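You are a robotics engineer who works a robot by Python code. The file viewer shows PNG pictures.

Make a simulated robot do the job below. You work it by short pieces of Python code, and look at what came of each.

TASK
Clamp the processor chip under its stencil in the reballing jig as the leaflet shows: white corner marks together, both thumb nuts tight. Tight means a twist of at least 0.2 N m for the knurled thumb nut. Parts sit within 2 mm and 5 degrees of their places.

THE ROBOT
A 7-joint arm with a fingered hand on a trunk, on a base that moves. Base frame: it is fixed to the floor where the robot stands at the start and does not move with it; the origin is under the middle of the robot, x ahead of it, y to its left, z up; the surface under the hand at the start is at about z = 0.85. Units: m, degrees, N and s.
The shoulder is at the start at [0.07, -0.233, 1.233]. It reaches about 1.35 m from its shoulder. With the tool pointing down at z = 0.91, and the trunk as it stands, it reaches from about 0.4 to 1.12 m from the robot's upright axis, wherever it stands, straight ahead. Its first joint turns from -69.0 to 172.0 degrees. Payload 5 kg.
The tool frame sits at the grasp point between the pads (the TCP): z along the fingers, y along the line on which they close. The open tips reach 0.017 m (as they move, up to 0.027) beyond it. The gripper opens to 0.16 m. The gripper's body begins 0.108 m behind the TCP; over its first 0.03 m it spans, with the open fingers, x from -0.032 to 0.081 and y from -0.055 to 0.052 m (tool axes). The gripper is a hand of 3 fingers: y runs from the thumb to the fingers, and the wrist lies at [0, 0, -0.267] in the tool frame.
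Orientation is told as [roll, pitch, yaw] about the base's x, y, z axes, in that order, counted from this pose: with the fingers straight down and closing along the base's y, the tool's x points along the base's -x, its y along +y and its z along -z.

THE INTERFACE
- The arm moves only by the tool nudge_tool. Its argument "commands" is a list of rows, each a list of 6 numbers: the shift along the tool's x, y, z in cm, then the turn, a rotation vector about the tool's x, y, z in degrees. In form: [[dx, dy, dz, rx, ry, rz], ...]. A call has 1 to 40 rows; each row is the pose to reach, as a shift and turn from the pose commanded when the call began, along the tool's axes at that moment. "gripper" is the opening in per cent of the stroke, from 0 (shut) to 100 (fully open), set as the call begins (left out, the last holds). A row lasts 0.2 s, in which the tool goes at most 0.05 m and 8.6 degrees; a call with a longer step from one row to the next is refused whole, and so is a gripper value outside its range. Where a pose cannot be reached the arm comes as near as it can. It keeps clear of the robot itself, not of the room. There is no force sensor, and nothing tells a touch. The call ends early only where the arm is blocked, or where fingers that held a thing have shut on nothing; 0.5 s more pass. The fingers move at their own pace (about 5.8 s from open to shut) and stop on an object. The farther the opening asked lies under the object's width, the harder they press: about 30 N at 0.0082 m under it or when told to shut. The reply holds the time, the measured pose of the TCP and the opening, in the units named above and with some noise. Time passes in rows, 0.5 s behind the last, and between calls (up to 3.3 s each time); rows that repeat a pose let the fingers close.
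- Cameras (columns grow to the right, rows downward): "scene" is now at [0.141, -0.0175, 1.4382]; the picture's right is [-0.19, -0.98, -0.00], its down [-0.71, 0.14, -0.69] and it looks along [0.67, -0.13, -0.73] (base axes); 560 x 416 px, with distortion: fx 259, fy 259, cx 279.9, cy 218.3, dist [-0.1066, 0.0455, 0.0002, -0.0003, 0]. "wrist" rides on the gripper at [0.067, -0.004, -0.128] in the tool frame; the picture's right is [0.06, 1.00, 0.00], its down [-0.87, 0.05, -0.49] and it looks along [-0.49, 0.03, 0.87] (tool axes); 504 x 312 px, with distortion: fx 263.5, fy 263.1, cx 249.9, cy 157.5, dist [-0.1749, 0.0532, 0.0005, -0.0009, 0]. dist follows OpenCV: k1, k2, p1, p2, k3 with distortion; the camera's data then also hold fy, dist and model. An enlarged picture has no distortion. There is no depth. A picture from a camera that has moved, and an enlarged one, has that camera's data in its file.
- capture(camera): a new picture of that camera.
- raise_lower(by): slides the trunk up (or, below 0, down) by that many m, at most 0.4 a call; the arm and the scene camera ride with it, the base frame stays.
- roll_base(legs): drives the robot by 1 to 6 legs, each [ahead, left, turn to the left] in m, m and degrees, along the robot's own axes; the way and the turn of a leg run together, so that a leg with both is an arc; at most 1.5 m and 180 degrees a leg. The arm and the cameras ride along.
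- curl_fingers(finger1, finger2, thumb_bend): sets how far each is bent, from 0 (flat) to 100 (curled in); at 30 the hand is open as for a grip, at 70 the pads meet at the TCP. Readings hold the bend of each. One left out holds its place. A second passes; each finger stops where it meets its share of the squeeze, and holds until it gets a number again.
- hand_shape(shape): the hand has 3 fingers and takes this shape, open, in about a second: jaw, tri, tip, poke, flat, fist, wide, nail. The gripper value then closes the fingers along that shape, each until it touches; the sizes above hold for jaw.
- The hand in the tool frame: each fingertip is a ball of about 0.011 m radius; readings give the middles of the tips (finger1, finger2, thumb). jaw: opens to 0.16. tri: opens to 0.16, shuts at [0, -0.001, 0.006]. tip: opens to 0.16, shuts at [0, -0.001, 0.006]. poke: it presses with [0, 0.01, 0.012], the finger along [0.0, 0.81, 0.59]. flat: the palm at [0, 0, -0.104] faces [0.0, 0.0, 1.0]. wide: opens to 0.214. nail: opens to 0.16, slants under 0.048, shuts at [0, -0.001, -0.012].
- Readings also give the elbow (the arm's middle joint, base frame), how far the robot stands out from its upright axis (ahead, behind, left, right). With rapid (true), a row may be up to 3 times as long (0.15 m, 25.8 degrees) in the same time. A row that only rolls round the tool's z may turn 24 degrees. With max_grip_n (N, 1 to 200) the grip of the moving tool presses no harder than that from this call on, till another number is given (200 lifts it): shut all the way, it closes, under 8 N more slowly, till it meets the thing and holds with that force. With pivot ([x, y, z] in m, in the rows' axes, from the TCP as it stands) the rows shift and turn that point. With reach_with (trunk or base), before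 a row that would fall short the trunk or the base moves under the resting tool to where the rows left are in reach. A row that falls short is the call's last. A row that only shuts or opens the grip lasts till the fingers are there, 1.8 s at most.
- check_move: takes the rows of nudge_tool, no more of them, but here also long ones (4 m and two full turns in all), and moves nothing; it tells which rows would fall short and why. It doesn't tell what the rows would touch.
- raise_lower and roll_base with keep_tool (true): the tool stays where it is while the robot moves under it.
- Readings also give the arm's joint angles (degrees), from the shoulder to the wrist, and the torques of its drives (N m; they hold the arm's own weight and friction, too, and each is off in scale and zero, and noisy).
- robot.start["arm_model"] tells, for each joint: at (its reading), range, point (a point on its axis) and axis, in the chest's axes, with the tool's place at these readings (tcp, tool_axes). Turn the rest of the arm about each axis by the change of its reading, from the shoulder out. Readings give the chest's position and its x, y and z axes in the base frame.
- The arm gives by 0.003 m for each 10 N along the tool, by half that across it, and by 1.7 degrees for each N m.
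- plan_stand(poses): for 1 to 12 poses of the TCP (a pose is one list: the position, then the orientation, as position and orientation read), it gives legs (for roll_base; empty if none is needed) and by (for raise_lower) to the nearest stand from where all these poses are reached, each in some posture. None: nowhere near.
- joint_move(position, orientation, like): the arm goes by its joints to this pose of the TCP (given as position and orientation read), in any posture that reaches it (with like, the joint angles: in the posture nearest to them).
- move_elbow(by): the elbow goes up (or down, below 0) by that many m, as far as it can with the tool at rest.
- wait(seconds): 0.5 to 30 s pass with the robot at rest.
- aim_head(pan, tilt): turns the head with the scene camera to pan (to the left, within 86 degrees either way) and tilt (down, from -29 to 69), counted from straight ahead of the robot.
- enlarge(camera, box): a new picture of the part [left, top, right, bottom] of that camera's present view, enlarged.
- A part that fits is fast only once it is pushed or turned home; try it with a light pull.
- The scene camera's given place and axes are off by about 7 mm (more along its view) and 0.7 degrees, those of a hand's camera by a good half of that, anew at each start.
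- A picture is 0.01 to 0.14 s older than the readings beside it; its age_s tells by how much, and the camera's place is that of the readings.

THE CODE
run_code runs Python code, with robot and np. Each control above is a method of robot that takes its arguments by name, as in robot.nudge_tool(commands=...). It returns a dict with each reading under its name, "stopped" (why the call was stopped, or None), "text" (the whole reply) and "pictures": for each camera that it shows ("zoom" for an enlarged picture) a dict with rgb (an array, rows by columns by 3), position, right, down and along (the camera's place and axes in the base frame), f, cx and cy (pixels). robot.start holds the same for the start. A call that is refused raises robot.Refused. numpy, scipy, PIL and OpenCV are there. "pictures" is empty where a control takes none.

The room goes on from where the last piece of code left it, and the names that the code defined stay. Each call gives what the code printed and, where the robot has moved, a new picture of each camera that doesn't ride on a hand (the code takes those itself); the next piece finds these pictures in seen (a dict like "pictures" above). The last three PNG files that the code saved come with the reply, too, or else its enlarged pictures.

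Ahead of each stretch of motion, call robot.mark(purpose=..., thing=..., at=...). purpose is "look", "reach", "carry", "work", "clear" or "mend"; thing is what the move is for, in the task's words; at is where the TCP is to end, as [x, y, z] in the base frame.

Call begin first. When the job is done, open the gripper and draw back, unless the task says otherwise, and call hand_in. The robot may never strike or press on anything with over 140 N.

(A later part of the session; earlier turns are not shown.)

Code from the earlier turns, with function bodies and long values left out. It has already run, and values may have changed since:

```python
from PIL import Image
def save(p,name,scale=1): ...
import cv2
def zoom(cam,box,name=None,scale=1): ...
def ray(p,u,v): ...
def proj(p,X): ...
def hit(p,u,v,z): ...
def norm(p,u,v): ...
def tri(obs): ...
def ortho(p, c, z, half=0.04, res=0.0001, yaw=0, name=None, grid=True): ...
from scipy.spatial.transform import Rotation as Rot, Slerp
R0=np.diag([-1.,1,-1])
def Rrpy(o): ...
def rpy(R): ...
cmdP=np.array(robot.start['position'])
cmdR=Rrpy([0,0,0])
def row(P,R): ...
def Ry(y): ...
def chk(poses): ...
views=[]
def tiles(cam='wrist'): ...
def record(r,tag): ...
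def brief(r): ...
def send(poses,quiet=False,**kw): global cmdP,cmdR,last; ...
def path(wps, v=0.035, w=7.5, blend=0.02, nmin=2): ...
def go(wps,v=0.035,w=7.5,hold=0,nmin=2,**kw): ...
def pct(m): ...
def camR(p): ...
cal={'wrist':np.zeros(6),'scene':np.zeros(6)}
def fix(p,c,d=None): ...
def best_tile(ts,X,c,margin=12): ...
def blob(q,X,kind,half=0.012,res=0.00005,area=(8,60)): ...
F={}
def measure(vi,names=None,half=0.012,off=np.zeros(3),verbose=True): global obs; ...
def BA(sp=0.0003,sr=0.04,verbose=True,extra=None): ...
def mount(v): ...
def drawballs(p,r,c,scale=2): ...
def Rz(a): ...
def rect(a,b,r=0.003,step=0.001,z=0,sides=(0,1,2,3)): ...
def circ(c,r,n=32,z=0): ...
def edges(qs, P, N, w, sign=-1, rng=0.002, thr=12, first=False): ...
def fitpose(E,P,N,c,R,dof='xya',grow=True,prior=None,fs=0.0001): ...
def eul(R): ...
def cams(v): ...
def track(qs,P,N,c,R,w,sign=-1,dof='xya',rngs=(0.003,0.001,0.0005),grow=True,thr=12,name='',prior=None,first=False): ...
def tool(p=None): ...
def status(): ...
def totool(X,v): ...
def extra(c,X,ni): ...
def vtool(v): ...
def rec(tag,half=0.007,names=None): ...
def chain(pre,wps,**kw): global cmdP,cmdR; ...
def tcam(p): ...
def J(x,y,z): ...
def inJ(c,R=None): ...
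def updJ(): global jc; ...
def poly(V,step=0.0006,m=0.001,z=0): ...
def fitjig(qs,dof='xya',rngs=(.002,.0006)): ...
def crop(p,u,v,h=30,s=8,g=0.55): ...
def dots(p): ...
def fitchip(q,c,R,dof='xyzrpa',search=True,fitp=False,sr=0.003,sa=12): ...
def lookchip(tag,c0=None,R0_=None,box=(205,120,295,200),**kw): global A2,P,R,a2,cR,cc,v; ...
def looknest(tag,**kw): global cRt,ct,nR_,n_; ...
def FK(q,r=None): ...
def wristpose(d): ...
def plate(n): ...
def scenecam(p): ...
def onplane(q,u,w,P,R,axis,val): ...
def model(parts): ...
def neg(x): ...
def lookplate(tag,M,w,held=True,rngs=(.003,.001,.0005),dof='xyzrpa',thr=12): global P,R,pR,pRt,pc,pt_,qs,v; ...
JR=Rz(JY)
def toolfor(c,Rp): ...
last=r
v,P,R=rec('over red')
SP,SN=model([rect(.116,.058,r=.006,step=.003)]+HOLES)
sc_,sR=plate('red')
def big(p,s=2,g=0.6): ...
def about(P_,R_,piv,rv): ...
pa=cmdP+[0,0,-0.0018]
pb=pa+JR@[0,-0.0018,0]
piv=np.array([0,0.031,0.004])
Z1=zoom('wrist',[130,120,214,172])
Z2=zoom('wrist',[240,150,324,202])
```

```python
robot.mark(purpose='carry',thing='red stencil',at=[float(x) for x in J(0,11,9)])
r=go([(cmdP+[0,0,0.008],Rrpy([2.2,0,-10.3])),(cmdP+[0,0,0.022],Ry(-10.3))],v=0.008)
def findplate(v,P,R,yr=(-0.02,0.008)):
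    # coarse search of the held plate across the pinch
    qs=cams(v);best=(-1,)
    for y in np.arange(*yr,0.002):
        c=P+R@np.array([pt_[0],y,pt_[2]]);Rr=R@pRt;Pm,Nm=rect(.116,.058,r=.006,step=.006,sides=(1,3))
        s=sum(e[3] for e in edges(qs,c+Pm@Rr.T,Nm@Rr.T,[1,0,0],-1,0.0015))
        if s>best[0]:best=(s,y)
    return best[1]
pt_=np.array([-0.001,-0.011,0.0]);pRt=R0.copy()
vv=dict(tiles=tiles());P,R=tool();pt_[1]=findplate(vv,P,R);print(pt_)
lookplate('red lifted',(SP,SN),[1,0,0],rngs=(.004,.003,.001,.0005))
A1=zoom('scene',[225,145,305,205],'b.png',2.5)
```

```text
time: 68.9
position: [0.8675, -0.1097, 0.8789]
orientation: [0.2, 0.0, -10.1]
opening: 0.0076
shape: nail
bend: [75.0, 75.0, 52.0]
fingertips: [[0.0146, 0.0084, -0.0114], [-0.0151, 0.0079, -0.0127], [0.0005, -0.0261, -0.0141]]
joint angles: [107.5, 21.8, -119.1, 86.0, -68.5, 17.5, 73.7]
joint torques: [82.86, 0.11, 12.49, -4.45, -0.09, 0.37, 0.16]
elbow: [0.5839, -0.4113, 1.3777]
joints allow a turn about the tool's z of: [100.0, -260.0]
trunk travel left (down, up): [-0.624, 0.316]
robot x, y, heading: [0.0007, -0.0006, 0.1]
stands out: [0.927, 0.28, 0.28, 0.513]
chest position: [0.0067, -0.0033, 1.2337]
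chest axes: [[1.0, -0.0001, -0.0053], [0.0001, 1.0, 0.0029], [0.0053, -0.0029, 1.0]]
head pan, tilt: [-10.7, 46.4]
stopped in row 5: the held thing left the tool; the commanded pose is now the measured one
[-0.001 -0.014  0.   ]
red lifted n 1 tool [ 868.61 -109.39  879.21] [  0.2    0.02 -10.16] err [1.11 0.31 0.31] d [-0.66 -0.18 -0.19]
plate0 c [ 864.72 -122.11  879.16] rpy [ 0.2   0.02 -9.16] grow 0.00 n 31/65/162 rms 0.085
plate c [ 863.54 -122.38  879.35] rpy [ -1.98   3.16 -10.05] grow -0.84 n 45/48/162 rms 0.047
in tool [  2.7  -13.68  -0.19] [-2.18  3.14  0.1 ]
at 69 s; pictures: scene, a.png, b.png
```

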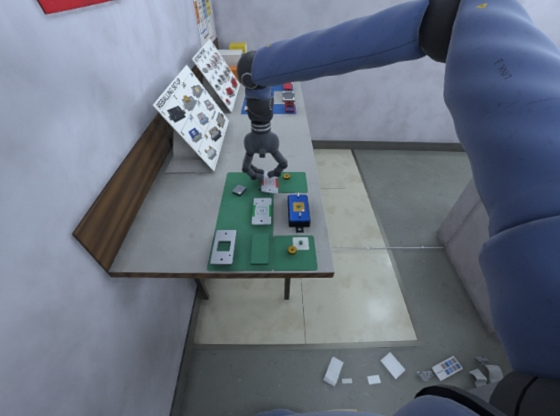

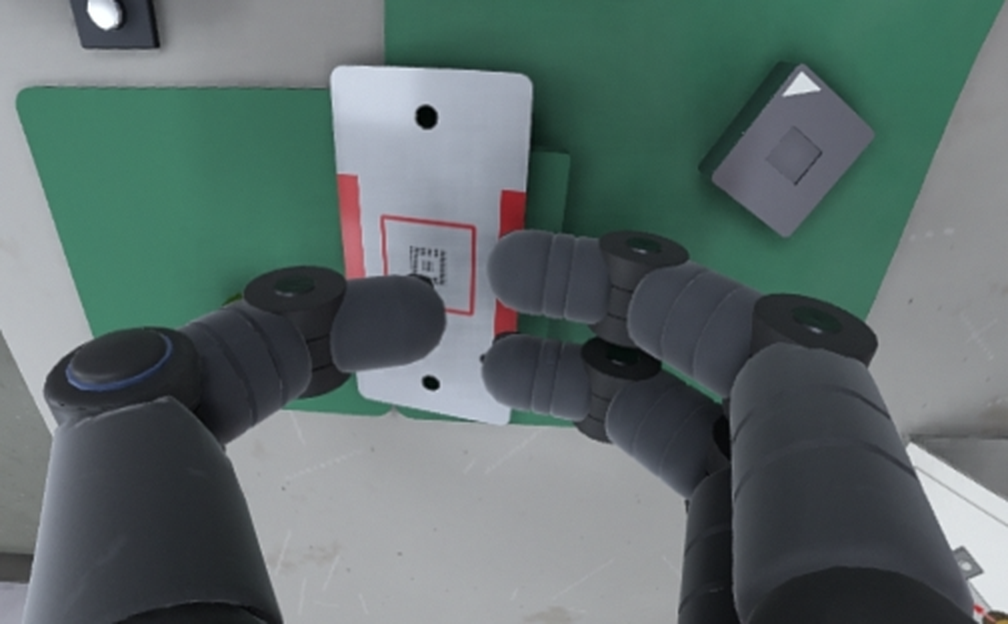

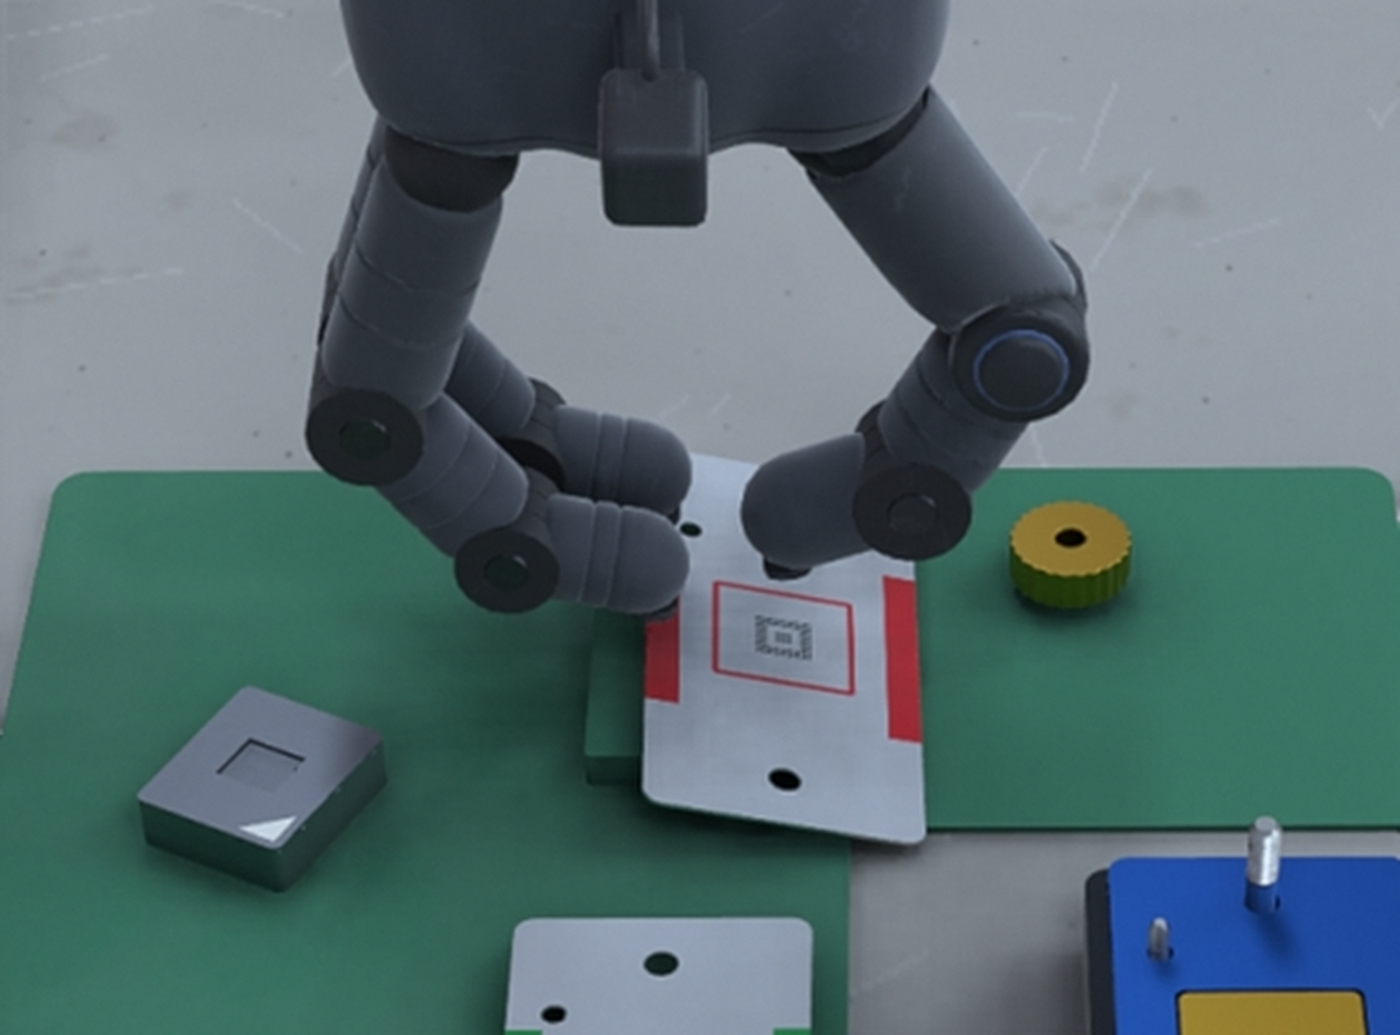

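```python
q=scenecam(A1);qs=cams(v)
def fullpx(v,u,w):
    K=np.array([[263.5,0,249.9],[0,263.1,157.5],[0,0,1]]);x,y=cv2.undistortPoints(np.array([[[u,w]]],float),K,np.array([-0.1749,0.0532,0.0005,-0.0009,0]))[0,0]
    c=dict(cams(v)[0],f=1,cx=0,cy=0);return (c,x,y)
h1,e1=tri([(q,786/2.5,779/2.5),fullpx(v,427/2,117/2)]);h0,e0=tri([(q,783/2.5,637/2.5),fullpx(v,427/2,264/2)]);print(h1,h0,e1,e0)
pc=h0;pR=Rz(np.degrees(np.arctan2(*(h0-h1)[1::-1])))@Rot.from_euler('x',15,degrees=True).as_matrix()
pc,pR=track(qs,SP,SN,pc,pR,[1,0,0],dof='xyzrpa',rngs=(.003,.002,.001,.0005),name='red')
ped=np.r_[sc_[:2],0.8505]
def inP(X): return (JR.T@(X-ped)*1000).round(1)
print('centre',inP(pc),eul(JR.T@pR),'low',inP(pc+pR@[0,-.029,0]),'high',inP(pc+pR@[0,.029,0]),'nut',inP(F['nut1']),'tool',inP(P))
print('grey nest corners',[inP(hit(*fullpx(v,u/2,w/2),0.8627)) for u,w in((788,236),(712,176),(875,135))])
```

```text
scene shift [ 0.1286 -0.354   0.    ] 3
[ 0.8204 -0.1244  0.8573] [ 0.864  -0.1314  0.8585] [np.float64(0.37842978023037177), np.float64(0.37842978023039203)] [np.float64(0.05343031393390971), np.float64(0.05343031393396783)]
red c [ 864.69 -131.17  858.53] rpy [13.66 -0.39 -8.99] grow 0.01 n 124/124/162 rms 0.045
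centre [  1.6 -21.6   8. ] [13.6578 -0.3919  1.4847] low [  2.4 -49.8   1.2] high [ 0.8  6.6 14.9] nut [ 27.8 -82.5  13.1] tool [ 1.5  0.5 28.7]
grey nest corners [array([-19. ,  88.3,  12.2]), array([-34.7,  58.8,  12.2]), array([-52.7, 106.4,  12.2])]
at 69 s; pictures: none, as the robot has not moved
```

```python
def Pd(x,y,z): return ped+JR@np.array([x,y,z])/1000
def hand(pt_tool,X,roll,yaw):
    Rh=Rz(yaw)@Rot.from_euler('x',roll,degrees=True).as_matrix()@R0;return X-Rh@(np.array(pt_tool)/1000),Rh
TN_=[0,-32,4.5]
h=hand(TN_,Pd(-1.8,-53.8,8),12.5,-9.3)
robot.mark(purpose='mend',thing='red stencil',at=[float(x) for x in hand(TN_,Pd(-1.8,-52,0),12.5,-9.3)[0]])
r=go([(h[0]+[0,0,0.006],h[1]),h],v=0.01,w=2.2,gripper=pct(0.0525),max_grip_n=8)
lookplate('red tilted',(SP,SN),[1,0,0],held=False,rngs=(.002,.001,.0005))
def closeups(b=(225,150,305,210)):
    global A1
    A1=zoom('scene',list(b),'b.png',2.5)
    Z1=zoom('wrist',[150,120,234,172]);Z2=zoom('wrist',[270,150,354,202]);Image.fromarray(np.vstack([big(Z1,1.5),big(Z2,1.5)])).save('a.png')
    for s in(-1,1): print('edge in tool',(R.T@(pc+pR@[0,s*.029,0]-P)*1000).round(1),end=' ')
    print('centre',inP(pc),eul(JR.T@pR).round(1),'thumb nail',inP(P+R@np.array(TN_)/1000))
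closeups()
```

```text
t 71.5 P [0.861, -0.1317, 0.8704] O [12.5, 0.1, -9.1] open 0.0509 tips [[0.0145, 0.0358, -0.0081], [-0.0148, 0.0375, -0.0078], [0.0002, -0.0382, -0.01]] 
  q [104.9, 31.9, -115.6, 91.2, -60.2, 16.5, 70.5] tau [78.17, -0.91, 12.53, -3.31, 0.58, -0.07, 0.36] chest [0.0059, -0.0046, 1.2328]  
red tilted n 0 tool [ 860.94 -130.77  871.01] [12.39  0.11 -9.19] err [0.58 1.58 1.19] d [0. 0. 0.]
plate0 c [ 863.84 -129.83  858.53] rpy [13.66 -0.39 -9.05] grow 0.00 n 132/162/162 rms 0.087
plate c [ 863.78 -129.87  858.81] rpy [13.53 -0.25 -9.  ] grow 0.00 n 162/162/162 rms 0.037
in tool [-2.68 -1.31 12.2 ] [ 1.14 -0.31  0.26]
edge in tool [ -2.8 -30.3  12.8] edge in tool [-2.5 27.7 11.6] centre [  0.5 -20.5   8.3] [13.5 -0.3  1.5] thumb nail [ -1.5 -52.2   9.2]
at 72 s; pictures: scene, b.png, a.png
```

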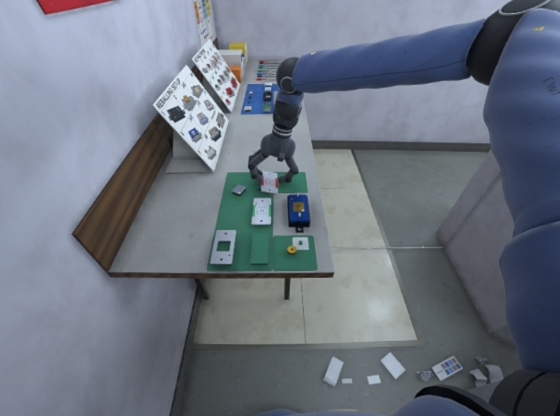

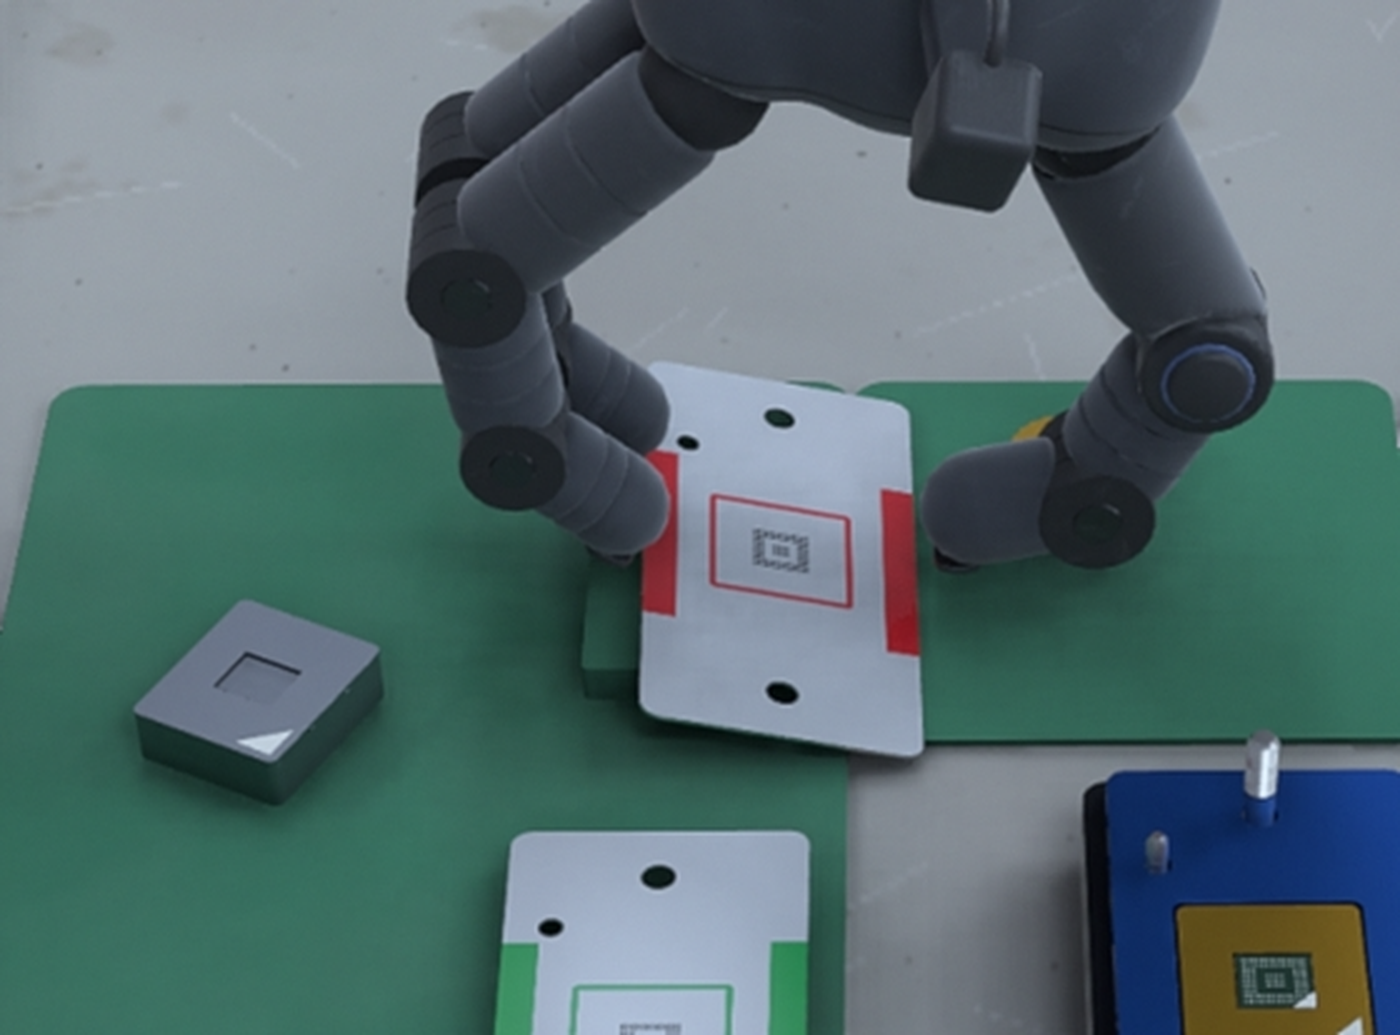

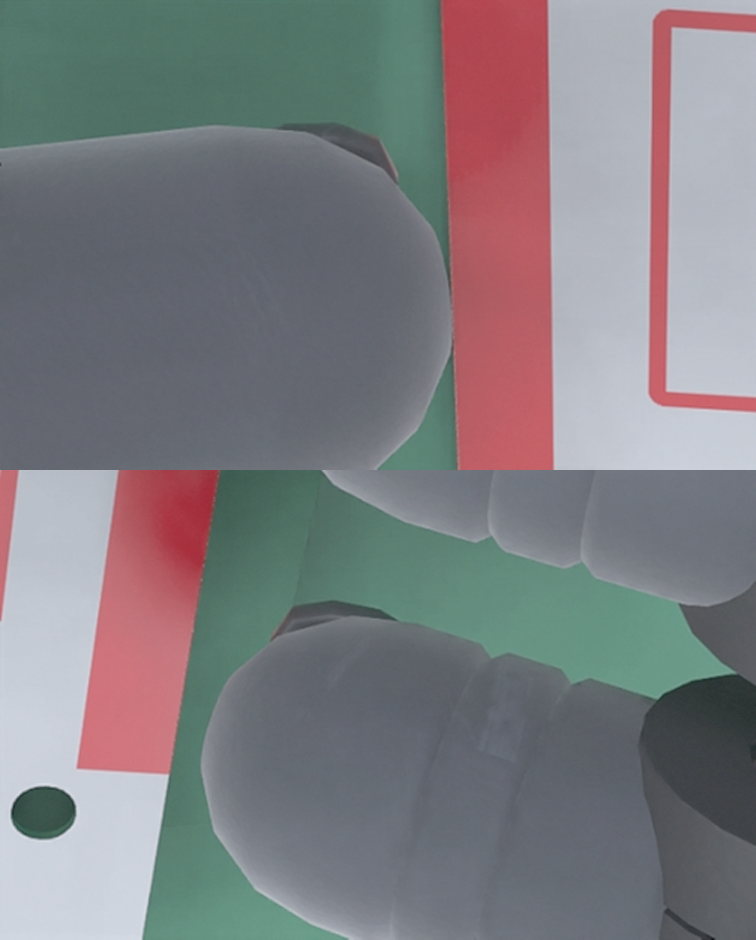

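```python
p1=cmdP+R@np.array([0,-0.0006,0.0102])
r=go([(p1,cmdR)],v=0.005)
lookplate('red tilted2',(SP,SN),[1,0,0],held=False,rngs=(.003,.002,.001,.0005));closeups()
```

```text
t 73.0 P [0.8615, -0.1307, 0.8601] O [12.4, 0.2, -9.3] open 0.0522 tips [[0.0145, 0.0358, -0.0081], [-0.0148, 0.0375, -0.0078], [-0.0003, -0.0366, -0.0108]] 
  q [104.2, 31.7, -115.7, 90.9, -59.9, 15.9, 70.4] tau [78.05, -0.83, 13.28, -3.36, 1.04, -0.02, 0.19] chest [0.0056, -0.0046, 1.2328]  
red tilted2 n 2 tool [ 861.44 -131.38  860.47] [12.35  0.18 -9.32] err [ 0.84 -0.62  0.75] d [ 1.07 -0.11 -0.22]
plate0 c [ 864.2  -131.14  858.81] rpy [13.53 -0.25 -9.05] grow 0.00 n 113/162/162 rms 0.101
plate c [ 864.37 -131.09  858.31] rpy [13.74 -0.25 -9.11] grow 0.02 n 152/154/162 rms 0.041
in tool [-2.85  0.29  2.27] [ 1.39 -0.37  0.3 ]
edge in tool [ -3.  -28.7   3. ] edge in tool [-2.7 29.3  1.6] centre [  1.3 -21.6   7.8] [13.7 -0.2  1.4] thumb nail [ -1.  -52.7  -1.3]
at 73 s; pictures: scene, b.png, a.png
```

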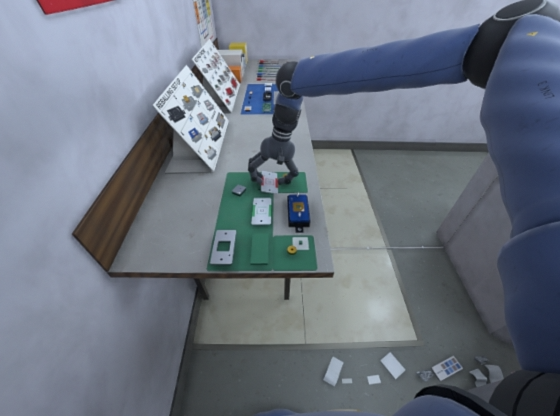

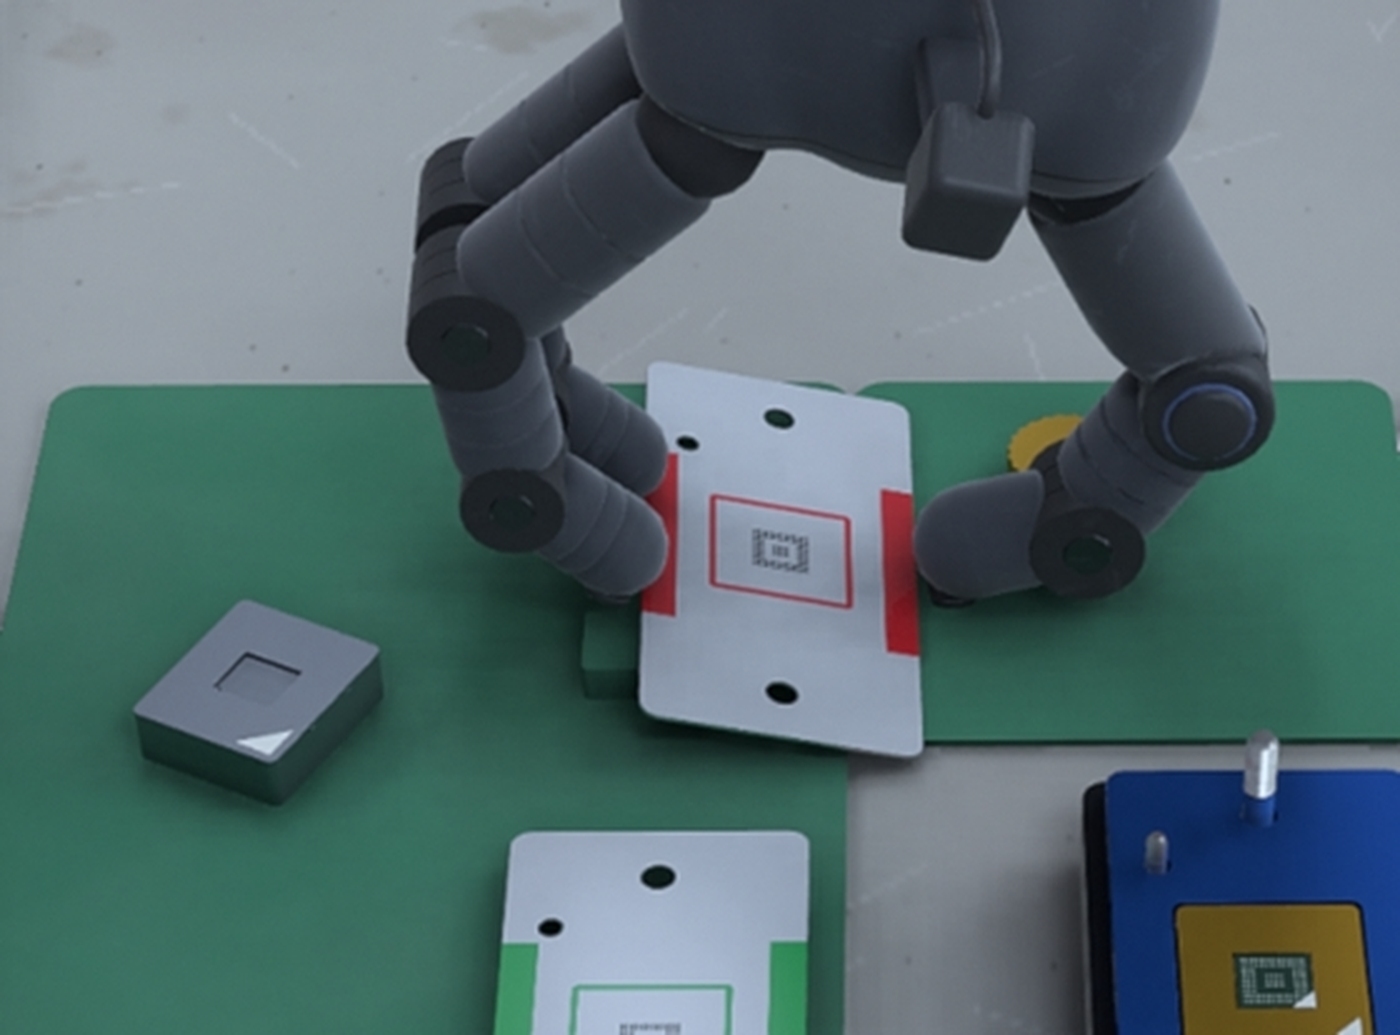

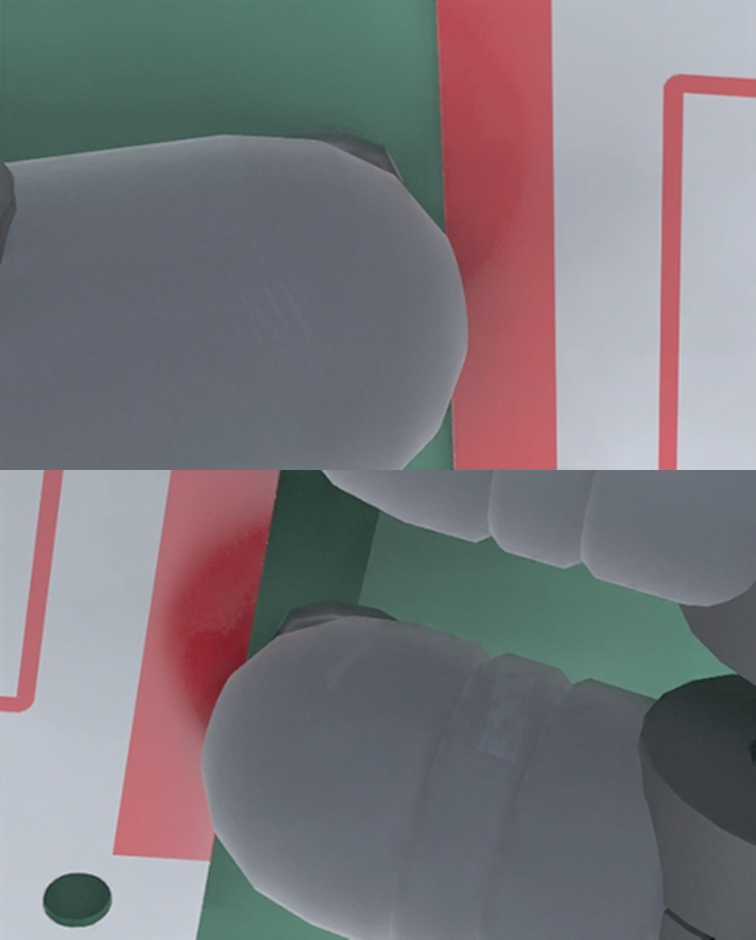

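```python
robot.mark(purpose='mend',thing='red stencil',at=[float(x) for x in Pd(0,-4,7)])
p1=cmdP.copy()
r=send([(p1+JR@np.array([0,y,z])/1000,cmdR) for y,z in((2,0),(4.5,0.2),(7,0.8),(9,1.5))])
pc=pc+JR@[0,0.006,0.001];pR=pR@Rot.from_euler('x',-3,degrees=True).as_matrix()
lookplate('red pushed',(SP,SN),[1,0,0],held=False,rngs=(.004,.003,.002,.001,.0005));closeups()
```

```text
t 74.3 P [0.8623, -0.1229, 0.8628] O [12.4, 0.1, -9.1] open 0.0527 tips [[0.0145, 0.0358, -0.0081], [-0.0148, 0.0375, -0.0078], [0.0001, -0.038, -0.0099]] 
  q [104.5, 30.8, -116.1, 90.7, -59.5, 16.3, 71.2] tau [80.17, -0.9, 15.49, -3.06, 0.53, 0.22, 0.1] chest [0.0058, -0.0046, 1.2331]  
red pushed n 1 tool [ 862.76 -121.96  862.3 ] [12.29  0.11 -9.22] err [ 0.53 -0.04  1.07] d [ 0.21 -0.01  0.04]
plate0 c [ 865.19 -124.76  859.31] rpy [10.74 -0.25 -9.33] grow 0.00 n 62/159/162 rms 0.134
plate c [ 864.81 -125.35  859.95] rpy [15.77 -0.09 -9.16] grow 0.02 n 151/156/162 rms 0.081
in tool [-2.57 -3.44  1.65] [ 3.48 -0.18  0.1 ]
edge in tool [ -2.6 -32.4   3.4] edge in tool [-2.5 25.5 -0.1] centre [  0.7 -15.8   9.5] [15.8 -0.1  1.3] thumb nail [ -1.3 -43.2   0.6]
at 75 s; pictures: scene, b.png, a.png
```

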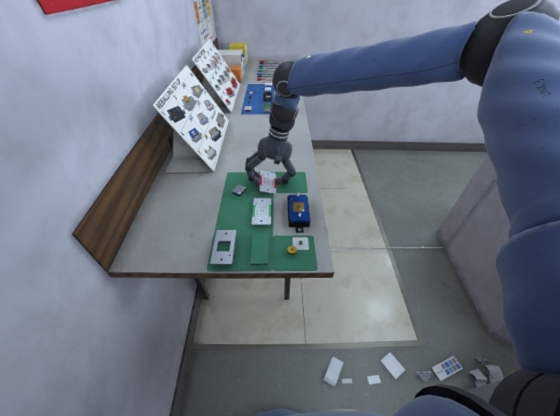

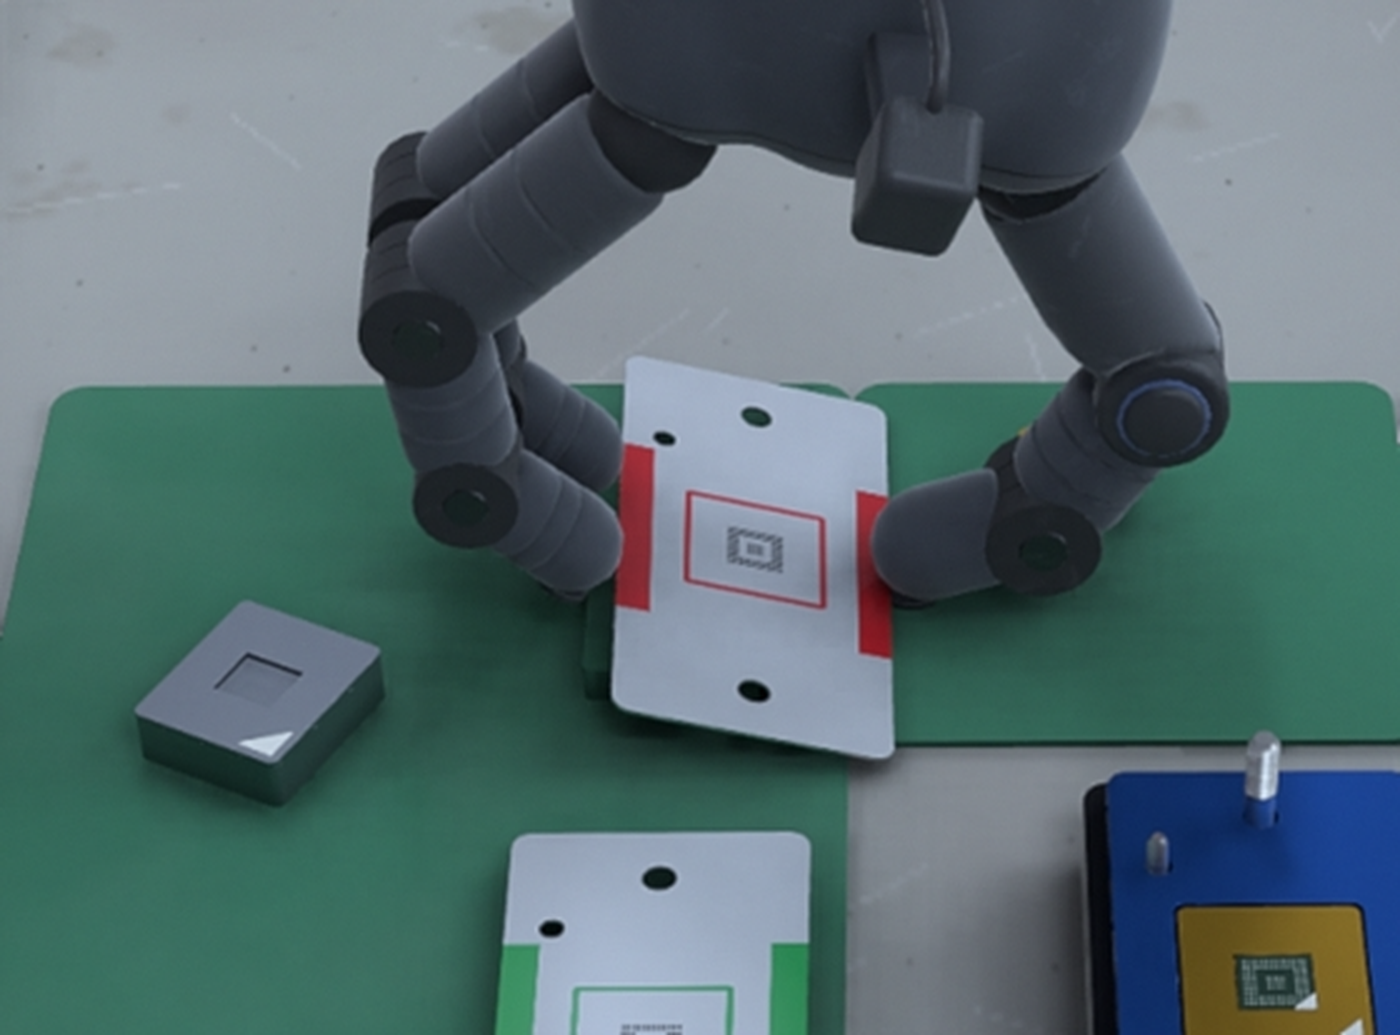

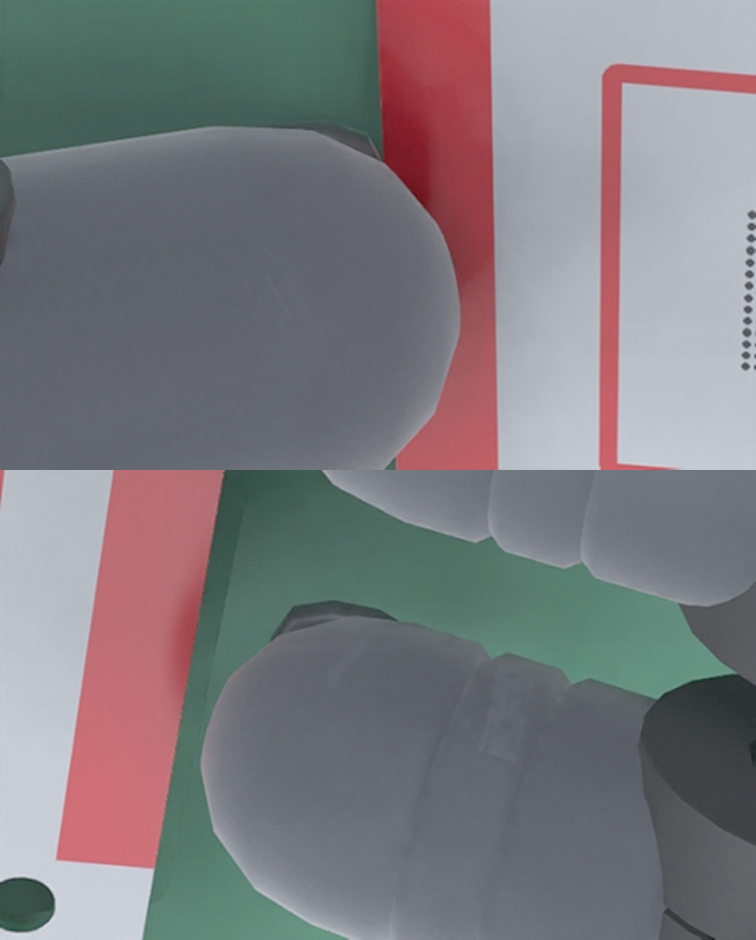

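```python
vi={v_['tag']:i for i,v_ in enumerate(views)}
for tag,y0,r0 in(('red hooked',0.0026,-3.3),('red gripped',-0.011,0)):
    vv=views[vi[tag]];P_,R_=vtool(vv);c=P_+R_@[-0.001,y0,0.002];Rr=R_@R0@Rot.from_euler('x',r0,degrees=True).as_matrix()
    c,Rr=track(cams(vv),SP,SN,c,Rr,[1,0,0],dof='xya',rngs=(.004,.002),grow=False);c,Rr=track(cams(vv),SP,SN,c,Rr,[1,0,0],dof='xyzrpa',rngs=(.003,.002,.001,.0005))
    print(tag,[(R_.T@(c+Rr@[0,s*.029,0]-P_)*1000).round(1) for s in(-1,1)],inP(c),eul(JR.T@Rr),vv['r']['fingertips'])
ims=[]
for tag in('red hooked','red gripped'):
    vv=views[vi[tag]];P_,R_=tool(vv['tiles'][0]);rr=dict(vv['r'],position=P_,orientation=rpy(R_))
    ims.append(drawballs(vv['tiles'][4],rr,cal['wrist']))
Image.fromarray(np.vstack(ims)).save('a.png')
```

```text
c [ 869.08 -107.56  858.61] rpy [ 0.02  0.15 -9.7 ] grow 0.00 n 87/155/162 rms 0.131
 c [ 868.01 -107.36  859.77] rpy [ 0.03  0.09 -9.85] grow 0.02 n 150/153/162 rms 0.033
red hooked [array([ -1.6, -26.3,  -0.8]), array([-1.1, 31.6,  2.5])] [0.6 2.4 9.3] [0.0303 0.0874 0.6196] [[0.0151, 0.0363, -0.0091], [-0.0152, 0.0354, -0.0089], [0.0, -0.038, -0.0101]]
 c [ 865.82 -119.88  860.57] rpy [ 3.22  0.07 -9.71] grow 0.00 n 120/145/162 rms 0.113
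 c [ 865.53 -119.87  860.96] rpy [ 3.88  0.05 -9.66] grow 0.01 n 140/141/162 rms 0.032
red gripped [array([ -0.4, -41. ,   1.9]), array([ 0.2, 17. ,  1.2])] [  0.4 -10.3  10.5] [3.8823 0.0527 0.8051] [[0.0154, 0.0203, -0.0097], [-0.0144, 0.0206, -0.009], [-0.0002, -0.0424, -0.0113]]
at 75 s; pictures: a.png
```

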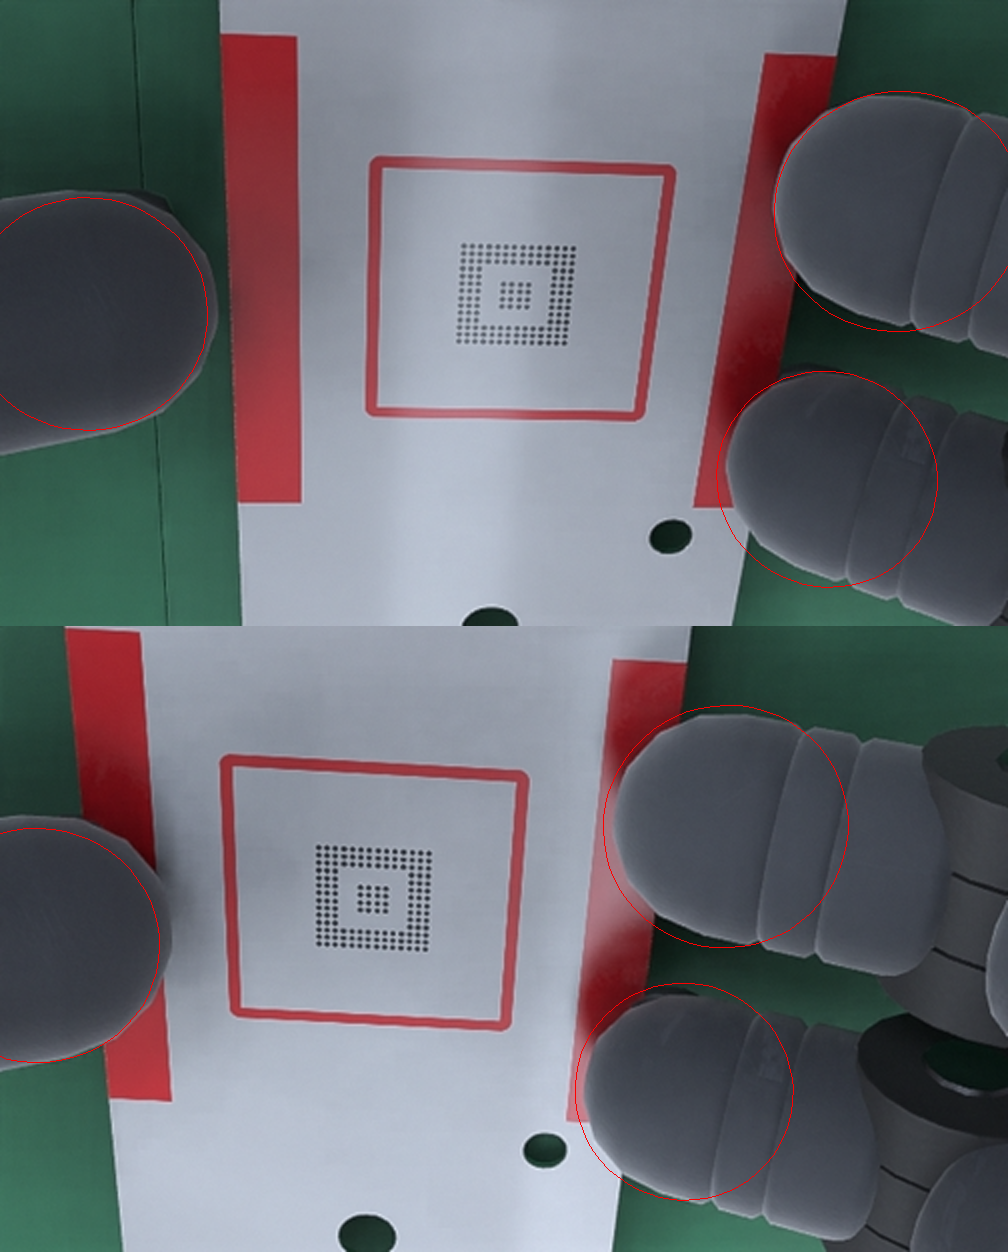

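```python
e=P-cmdP
h=hand(TN_,Pd(-0.5,-30,5.4)-e,-2,-9.3)
r=go([h],v=0.004,w=3.2)
pc=Pd(1,-2,9.2);pR=Rz(-9.2)
vv=dict(tiles=tiles());P,R=tool();pt_,pRt=R.T@(pc-P),R.T@pR;pt_[1]=findplate(vv,P,R,(-0.008,0.004));print(pt_)
lookplate('red pushed2',(SP,SN),[1,0,0],rngs=(.004,.003,.002,.001,.0005));closeups()
```

```text
t 76.4 P [0.8663, -0.1081, 0.8596] O [-1.7, 0.1, -9.2] open 0.0524 tips [[0.0145, 0.0358, -0.0081], [-0.0148, 0.0375, -0.0078], [0.0001, -0.038, -0.0099]] 
  q [106.2, 20.5, -119.6, 85.2, -69.2, 16.3, 72.9] tau [83.67, -0.75, 12.49, -3.25, -0.16, 0.28, 0.25] chest [0.0063, -0.0032, 1.2353]  
[-0.0016 -0.006   0.0002]
red pushed2 n 1 tool [ 866.46 -108.14  859.61] [-1.67  0.15 -9.19] err [ 0.73 -0.84  1.4 ] d [-0.18 -0.16 -0.13]
plate0 c [ 868.11 -113.82  859.63] rpy [-0.   0.  -9.8] grow 0.00 n 79/146/162 rms 0.074
plate c [ 867.73 -114.54  860.94] rpy [ 7.11  0.05 -9.81] grow 0.01 n 153/154/162 rms 0.034
in tool [-2.27 -6.15 -1.15] [ 8.78 -0.08 -0.62]
edge in tool [ -2.  -34.8   3.3] edge in tool [-2.6 22.5 -5.6] centre [ 1.6 -4.7 10.4] [7.1 0.  0.7] thumb nail [ -0.1 -30.7   5.5]
at 76 s; pictures: scene, b.png, a.png
```

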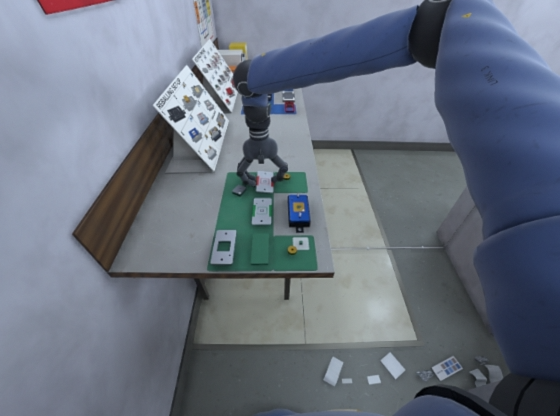

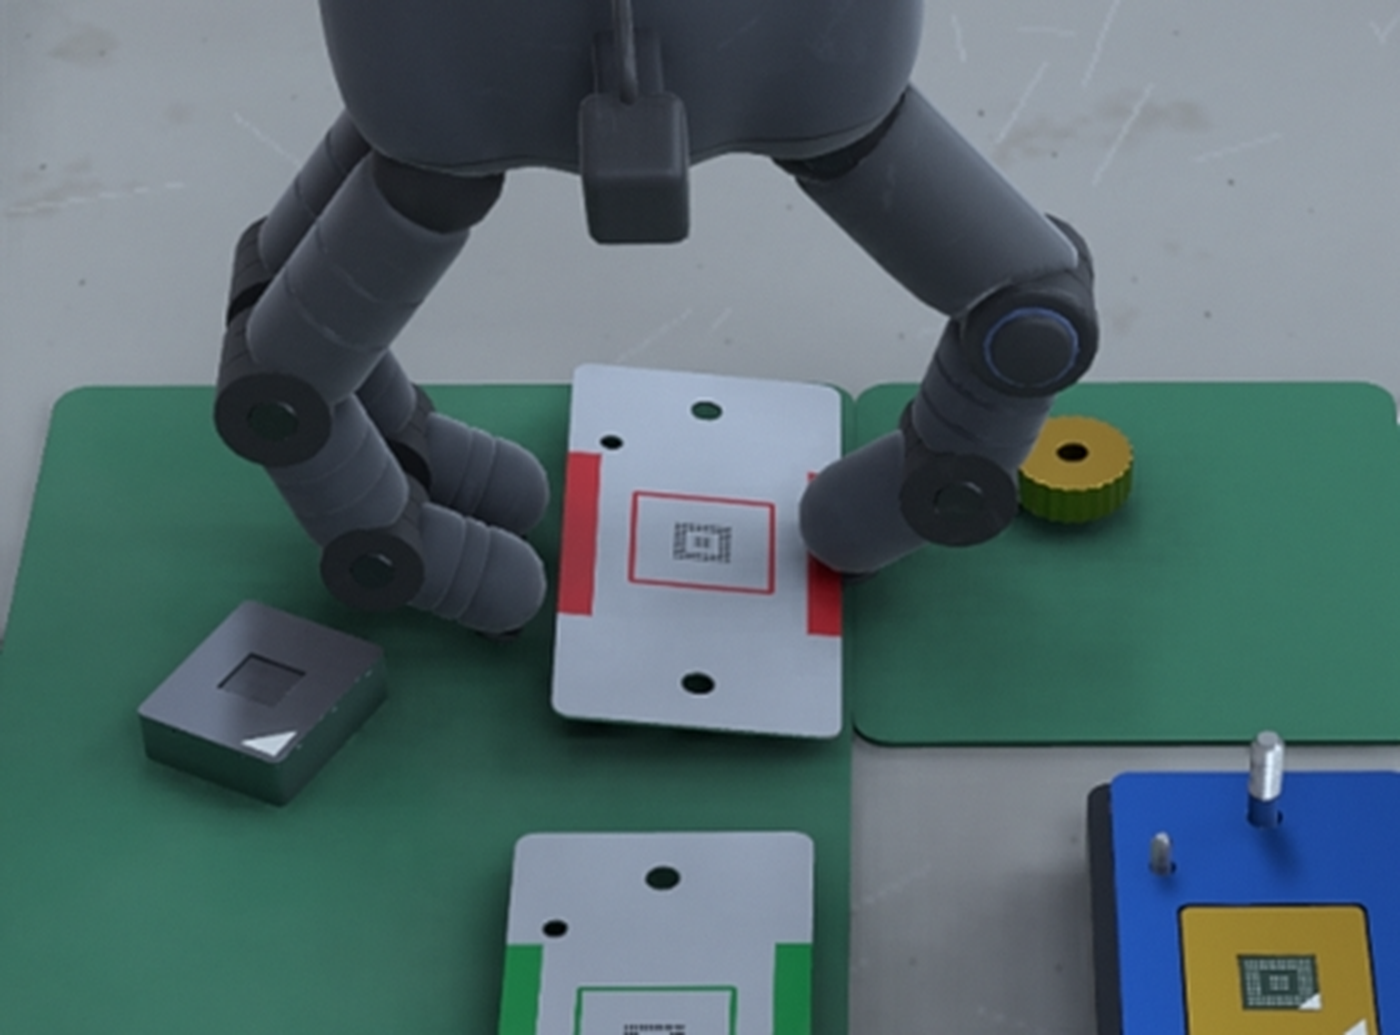

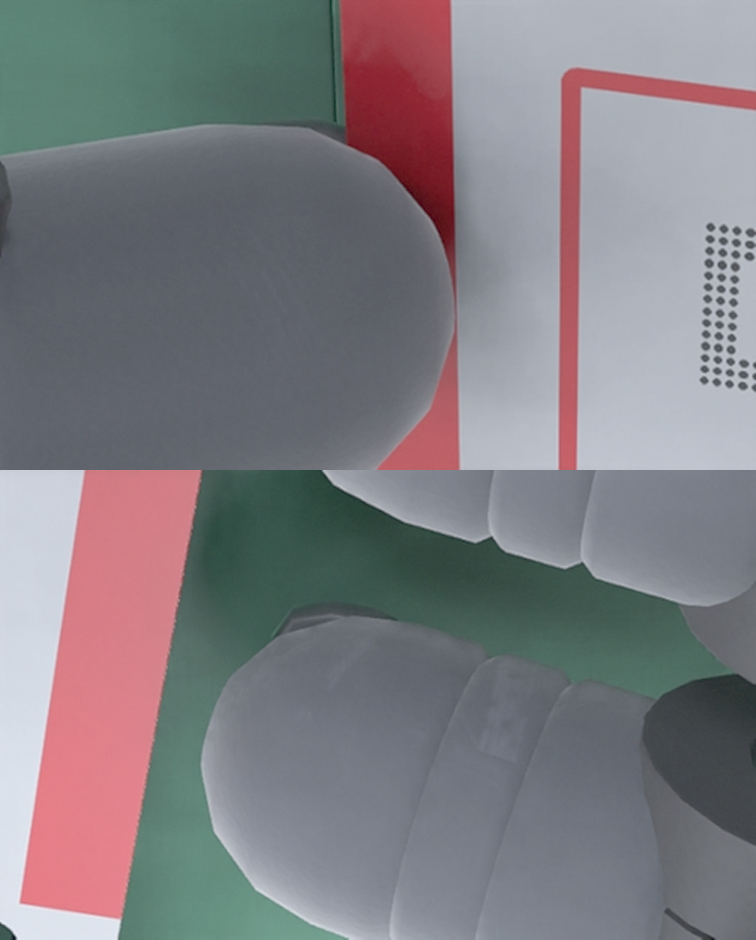

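```python
q=fix(A1,cal['scene'])
c2,R2=track([q],SP,SN,pc,pR,[1,0,0],dof='xy',rngs=(.003,.001,.0006),name='scene');q['position']=q['position']+pc-c2
acc=np.mean([zoom('scene',[225,150,305,210])['rgb'].astype(float) for i in range(6)],0).astype(np.uint8)
S_=7;x0,y0=160,165;im=cv2.resize(acc[y0:y0+110,x0:x0+220],None,fx=S_,fy=S_,interpolation=cv2.INTER_CUBIC);im=(255*(im/255.)**0.6).astype(np.uint8)
for t,rad in zip(last['fingertips'],(.0105,.0105,.0116)):
    C=P+R@np.array(t);d=C-q['position'];d/=np.linalg.norm(d);a=np.cross(d,[0,0,1]);a/=np.linalg.norm(a);b=np.cross(d,a)
    th=np.linspace(0,2*np.pi,60);pts=proj(q,C+rad*(np.outer(np.cos(th),a)+np.outer(np.sin(th),b)))-[x0,y0]
    cv2.polylines(im,[((pts+.5)*S_-.5).round().astype(np.int32)],True,(255,255,0),1)
Image.fromarray(im).save('a.png')
```

```text
scene c [ 867.21 -114.13  860.94] rpy [ 7.11  0.05 -9.81] grow 0.06 n 151/151/162 rms 0.053
at 76 s; pictures: a.png
```

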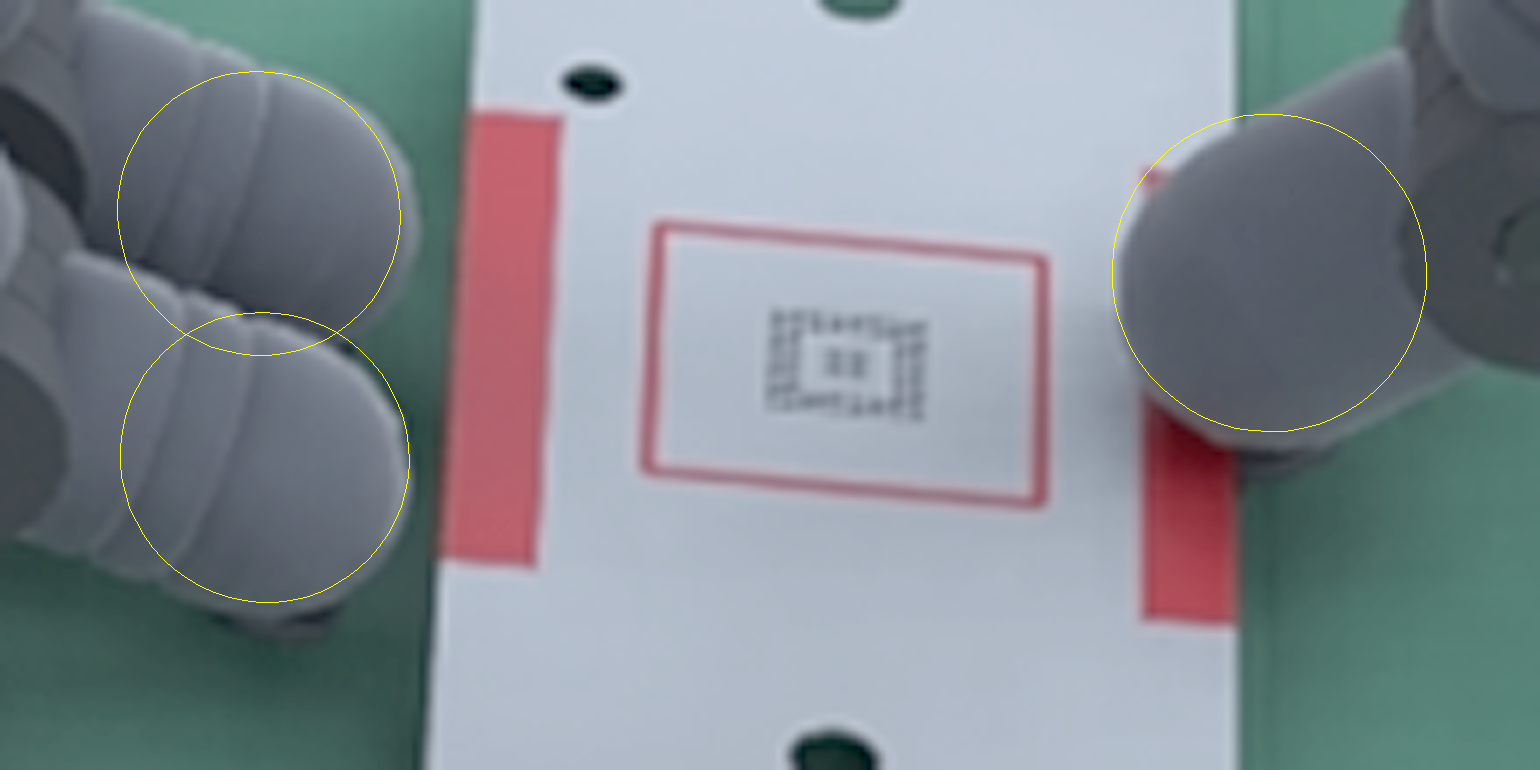

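```python
robot.mark(purpose='reach',thing='red stencil',at=[float(x) for x in cmdP+[0,0,-0.001]])
h=about(cmdP+JR@[0.001,0,0],cmdR,np.array([0,-0.034,0.003]),JR[:,0]*-2.0)
r=send([h],quiet=True)
r=send([h],gripper=pct(0.045),max_grip_n=10)
pt_=np.array([-0.002,-0.001,-0.0015]);pRt=R0.copy()
vv=dict(tiles=tiles());P,R=tool();pt_[1]=findplate(vv,P,R,(-0.008,0.004));print(pt_)
lookplate('red gripped2',(SP,SN),[1,0,0],rngs=(.004,.003,.002,.001,.0005));closeups()
```

```text
t 78.2 P [0.868, -0.1076, 0.8591] O [-3.9, 0.3, -9.2] open 0.0381 tips [[0.0145, 0.0311, -0.0107], [-0.0154, 0.0315, -0.0113], [0.0002, -0.031, -0.0132]] 
  q [106.2, 18.7, -120.4, 83.8, -70.7, 16.6, 72.7] tau [83.09, 2.53, 12.06, -5.49, 0.04, 0.46, 0.11] chest [0.0063, -0.0032, 1.2353]  
[-0.002  -0.006  -0.0015]
red gripped2 n 1 tool [ 867.66 -107.13  857.17] [-3.91  0.39 -9.37] err [0.94 0.31 0.15] d [0.28 0.09 0.1 ]
plate0 c [ 868.31 -113.72  859.06] rpy [-3.91  0.39 -9.43] grow 0.00 n 80/153/162 rms 0.118
plate c [ 868.35 -114.09  858.77] rpy [ 0.54  0.16 -9.49] grow 0.01 n 152/152/162 rms 0.047
in tool [-1.8  -6.85 -1.14] [ 4.46 -0.23 -0.13]
edge in tool [ -1.7 -35.8   1.1] edge in tool [-1.9 22.1 -3.4] centre [ 2.1 -4.1  8.3] [0.5 0.2 1. ] thumb nail [  0.8 -29.6   4.4]
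at 78 s; pictures: scene, b.png, a.png
```

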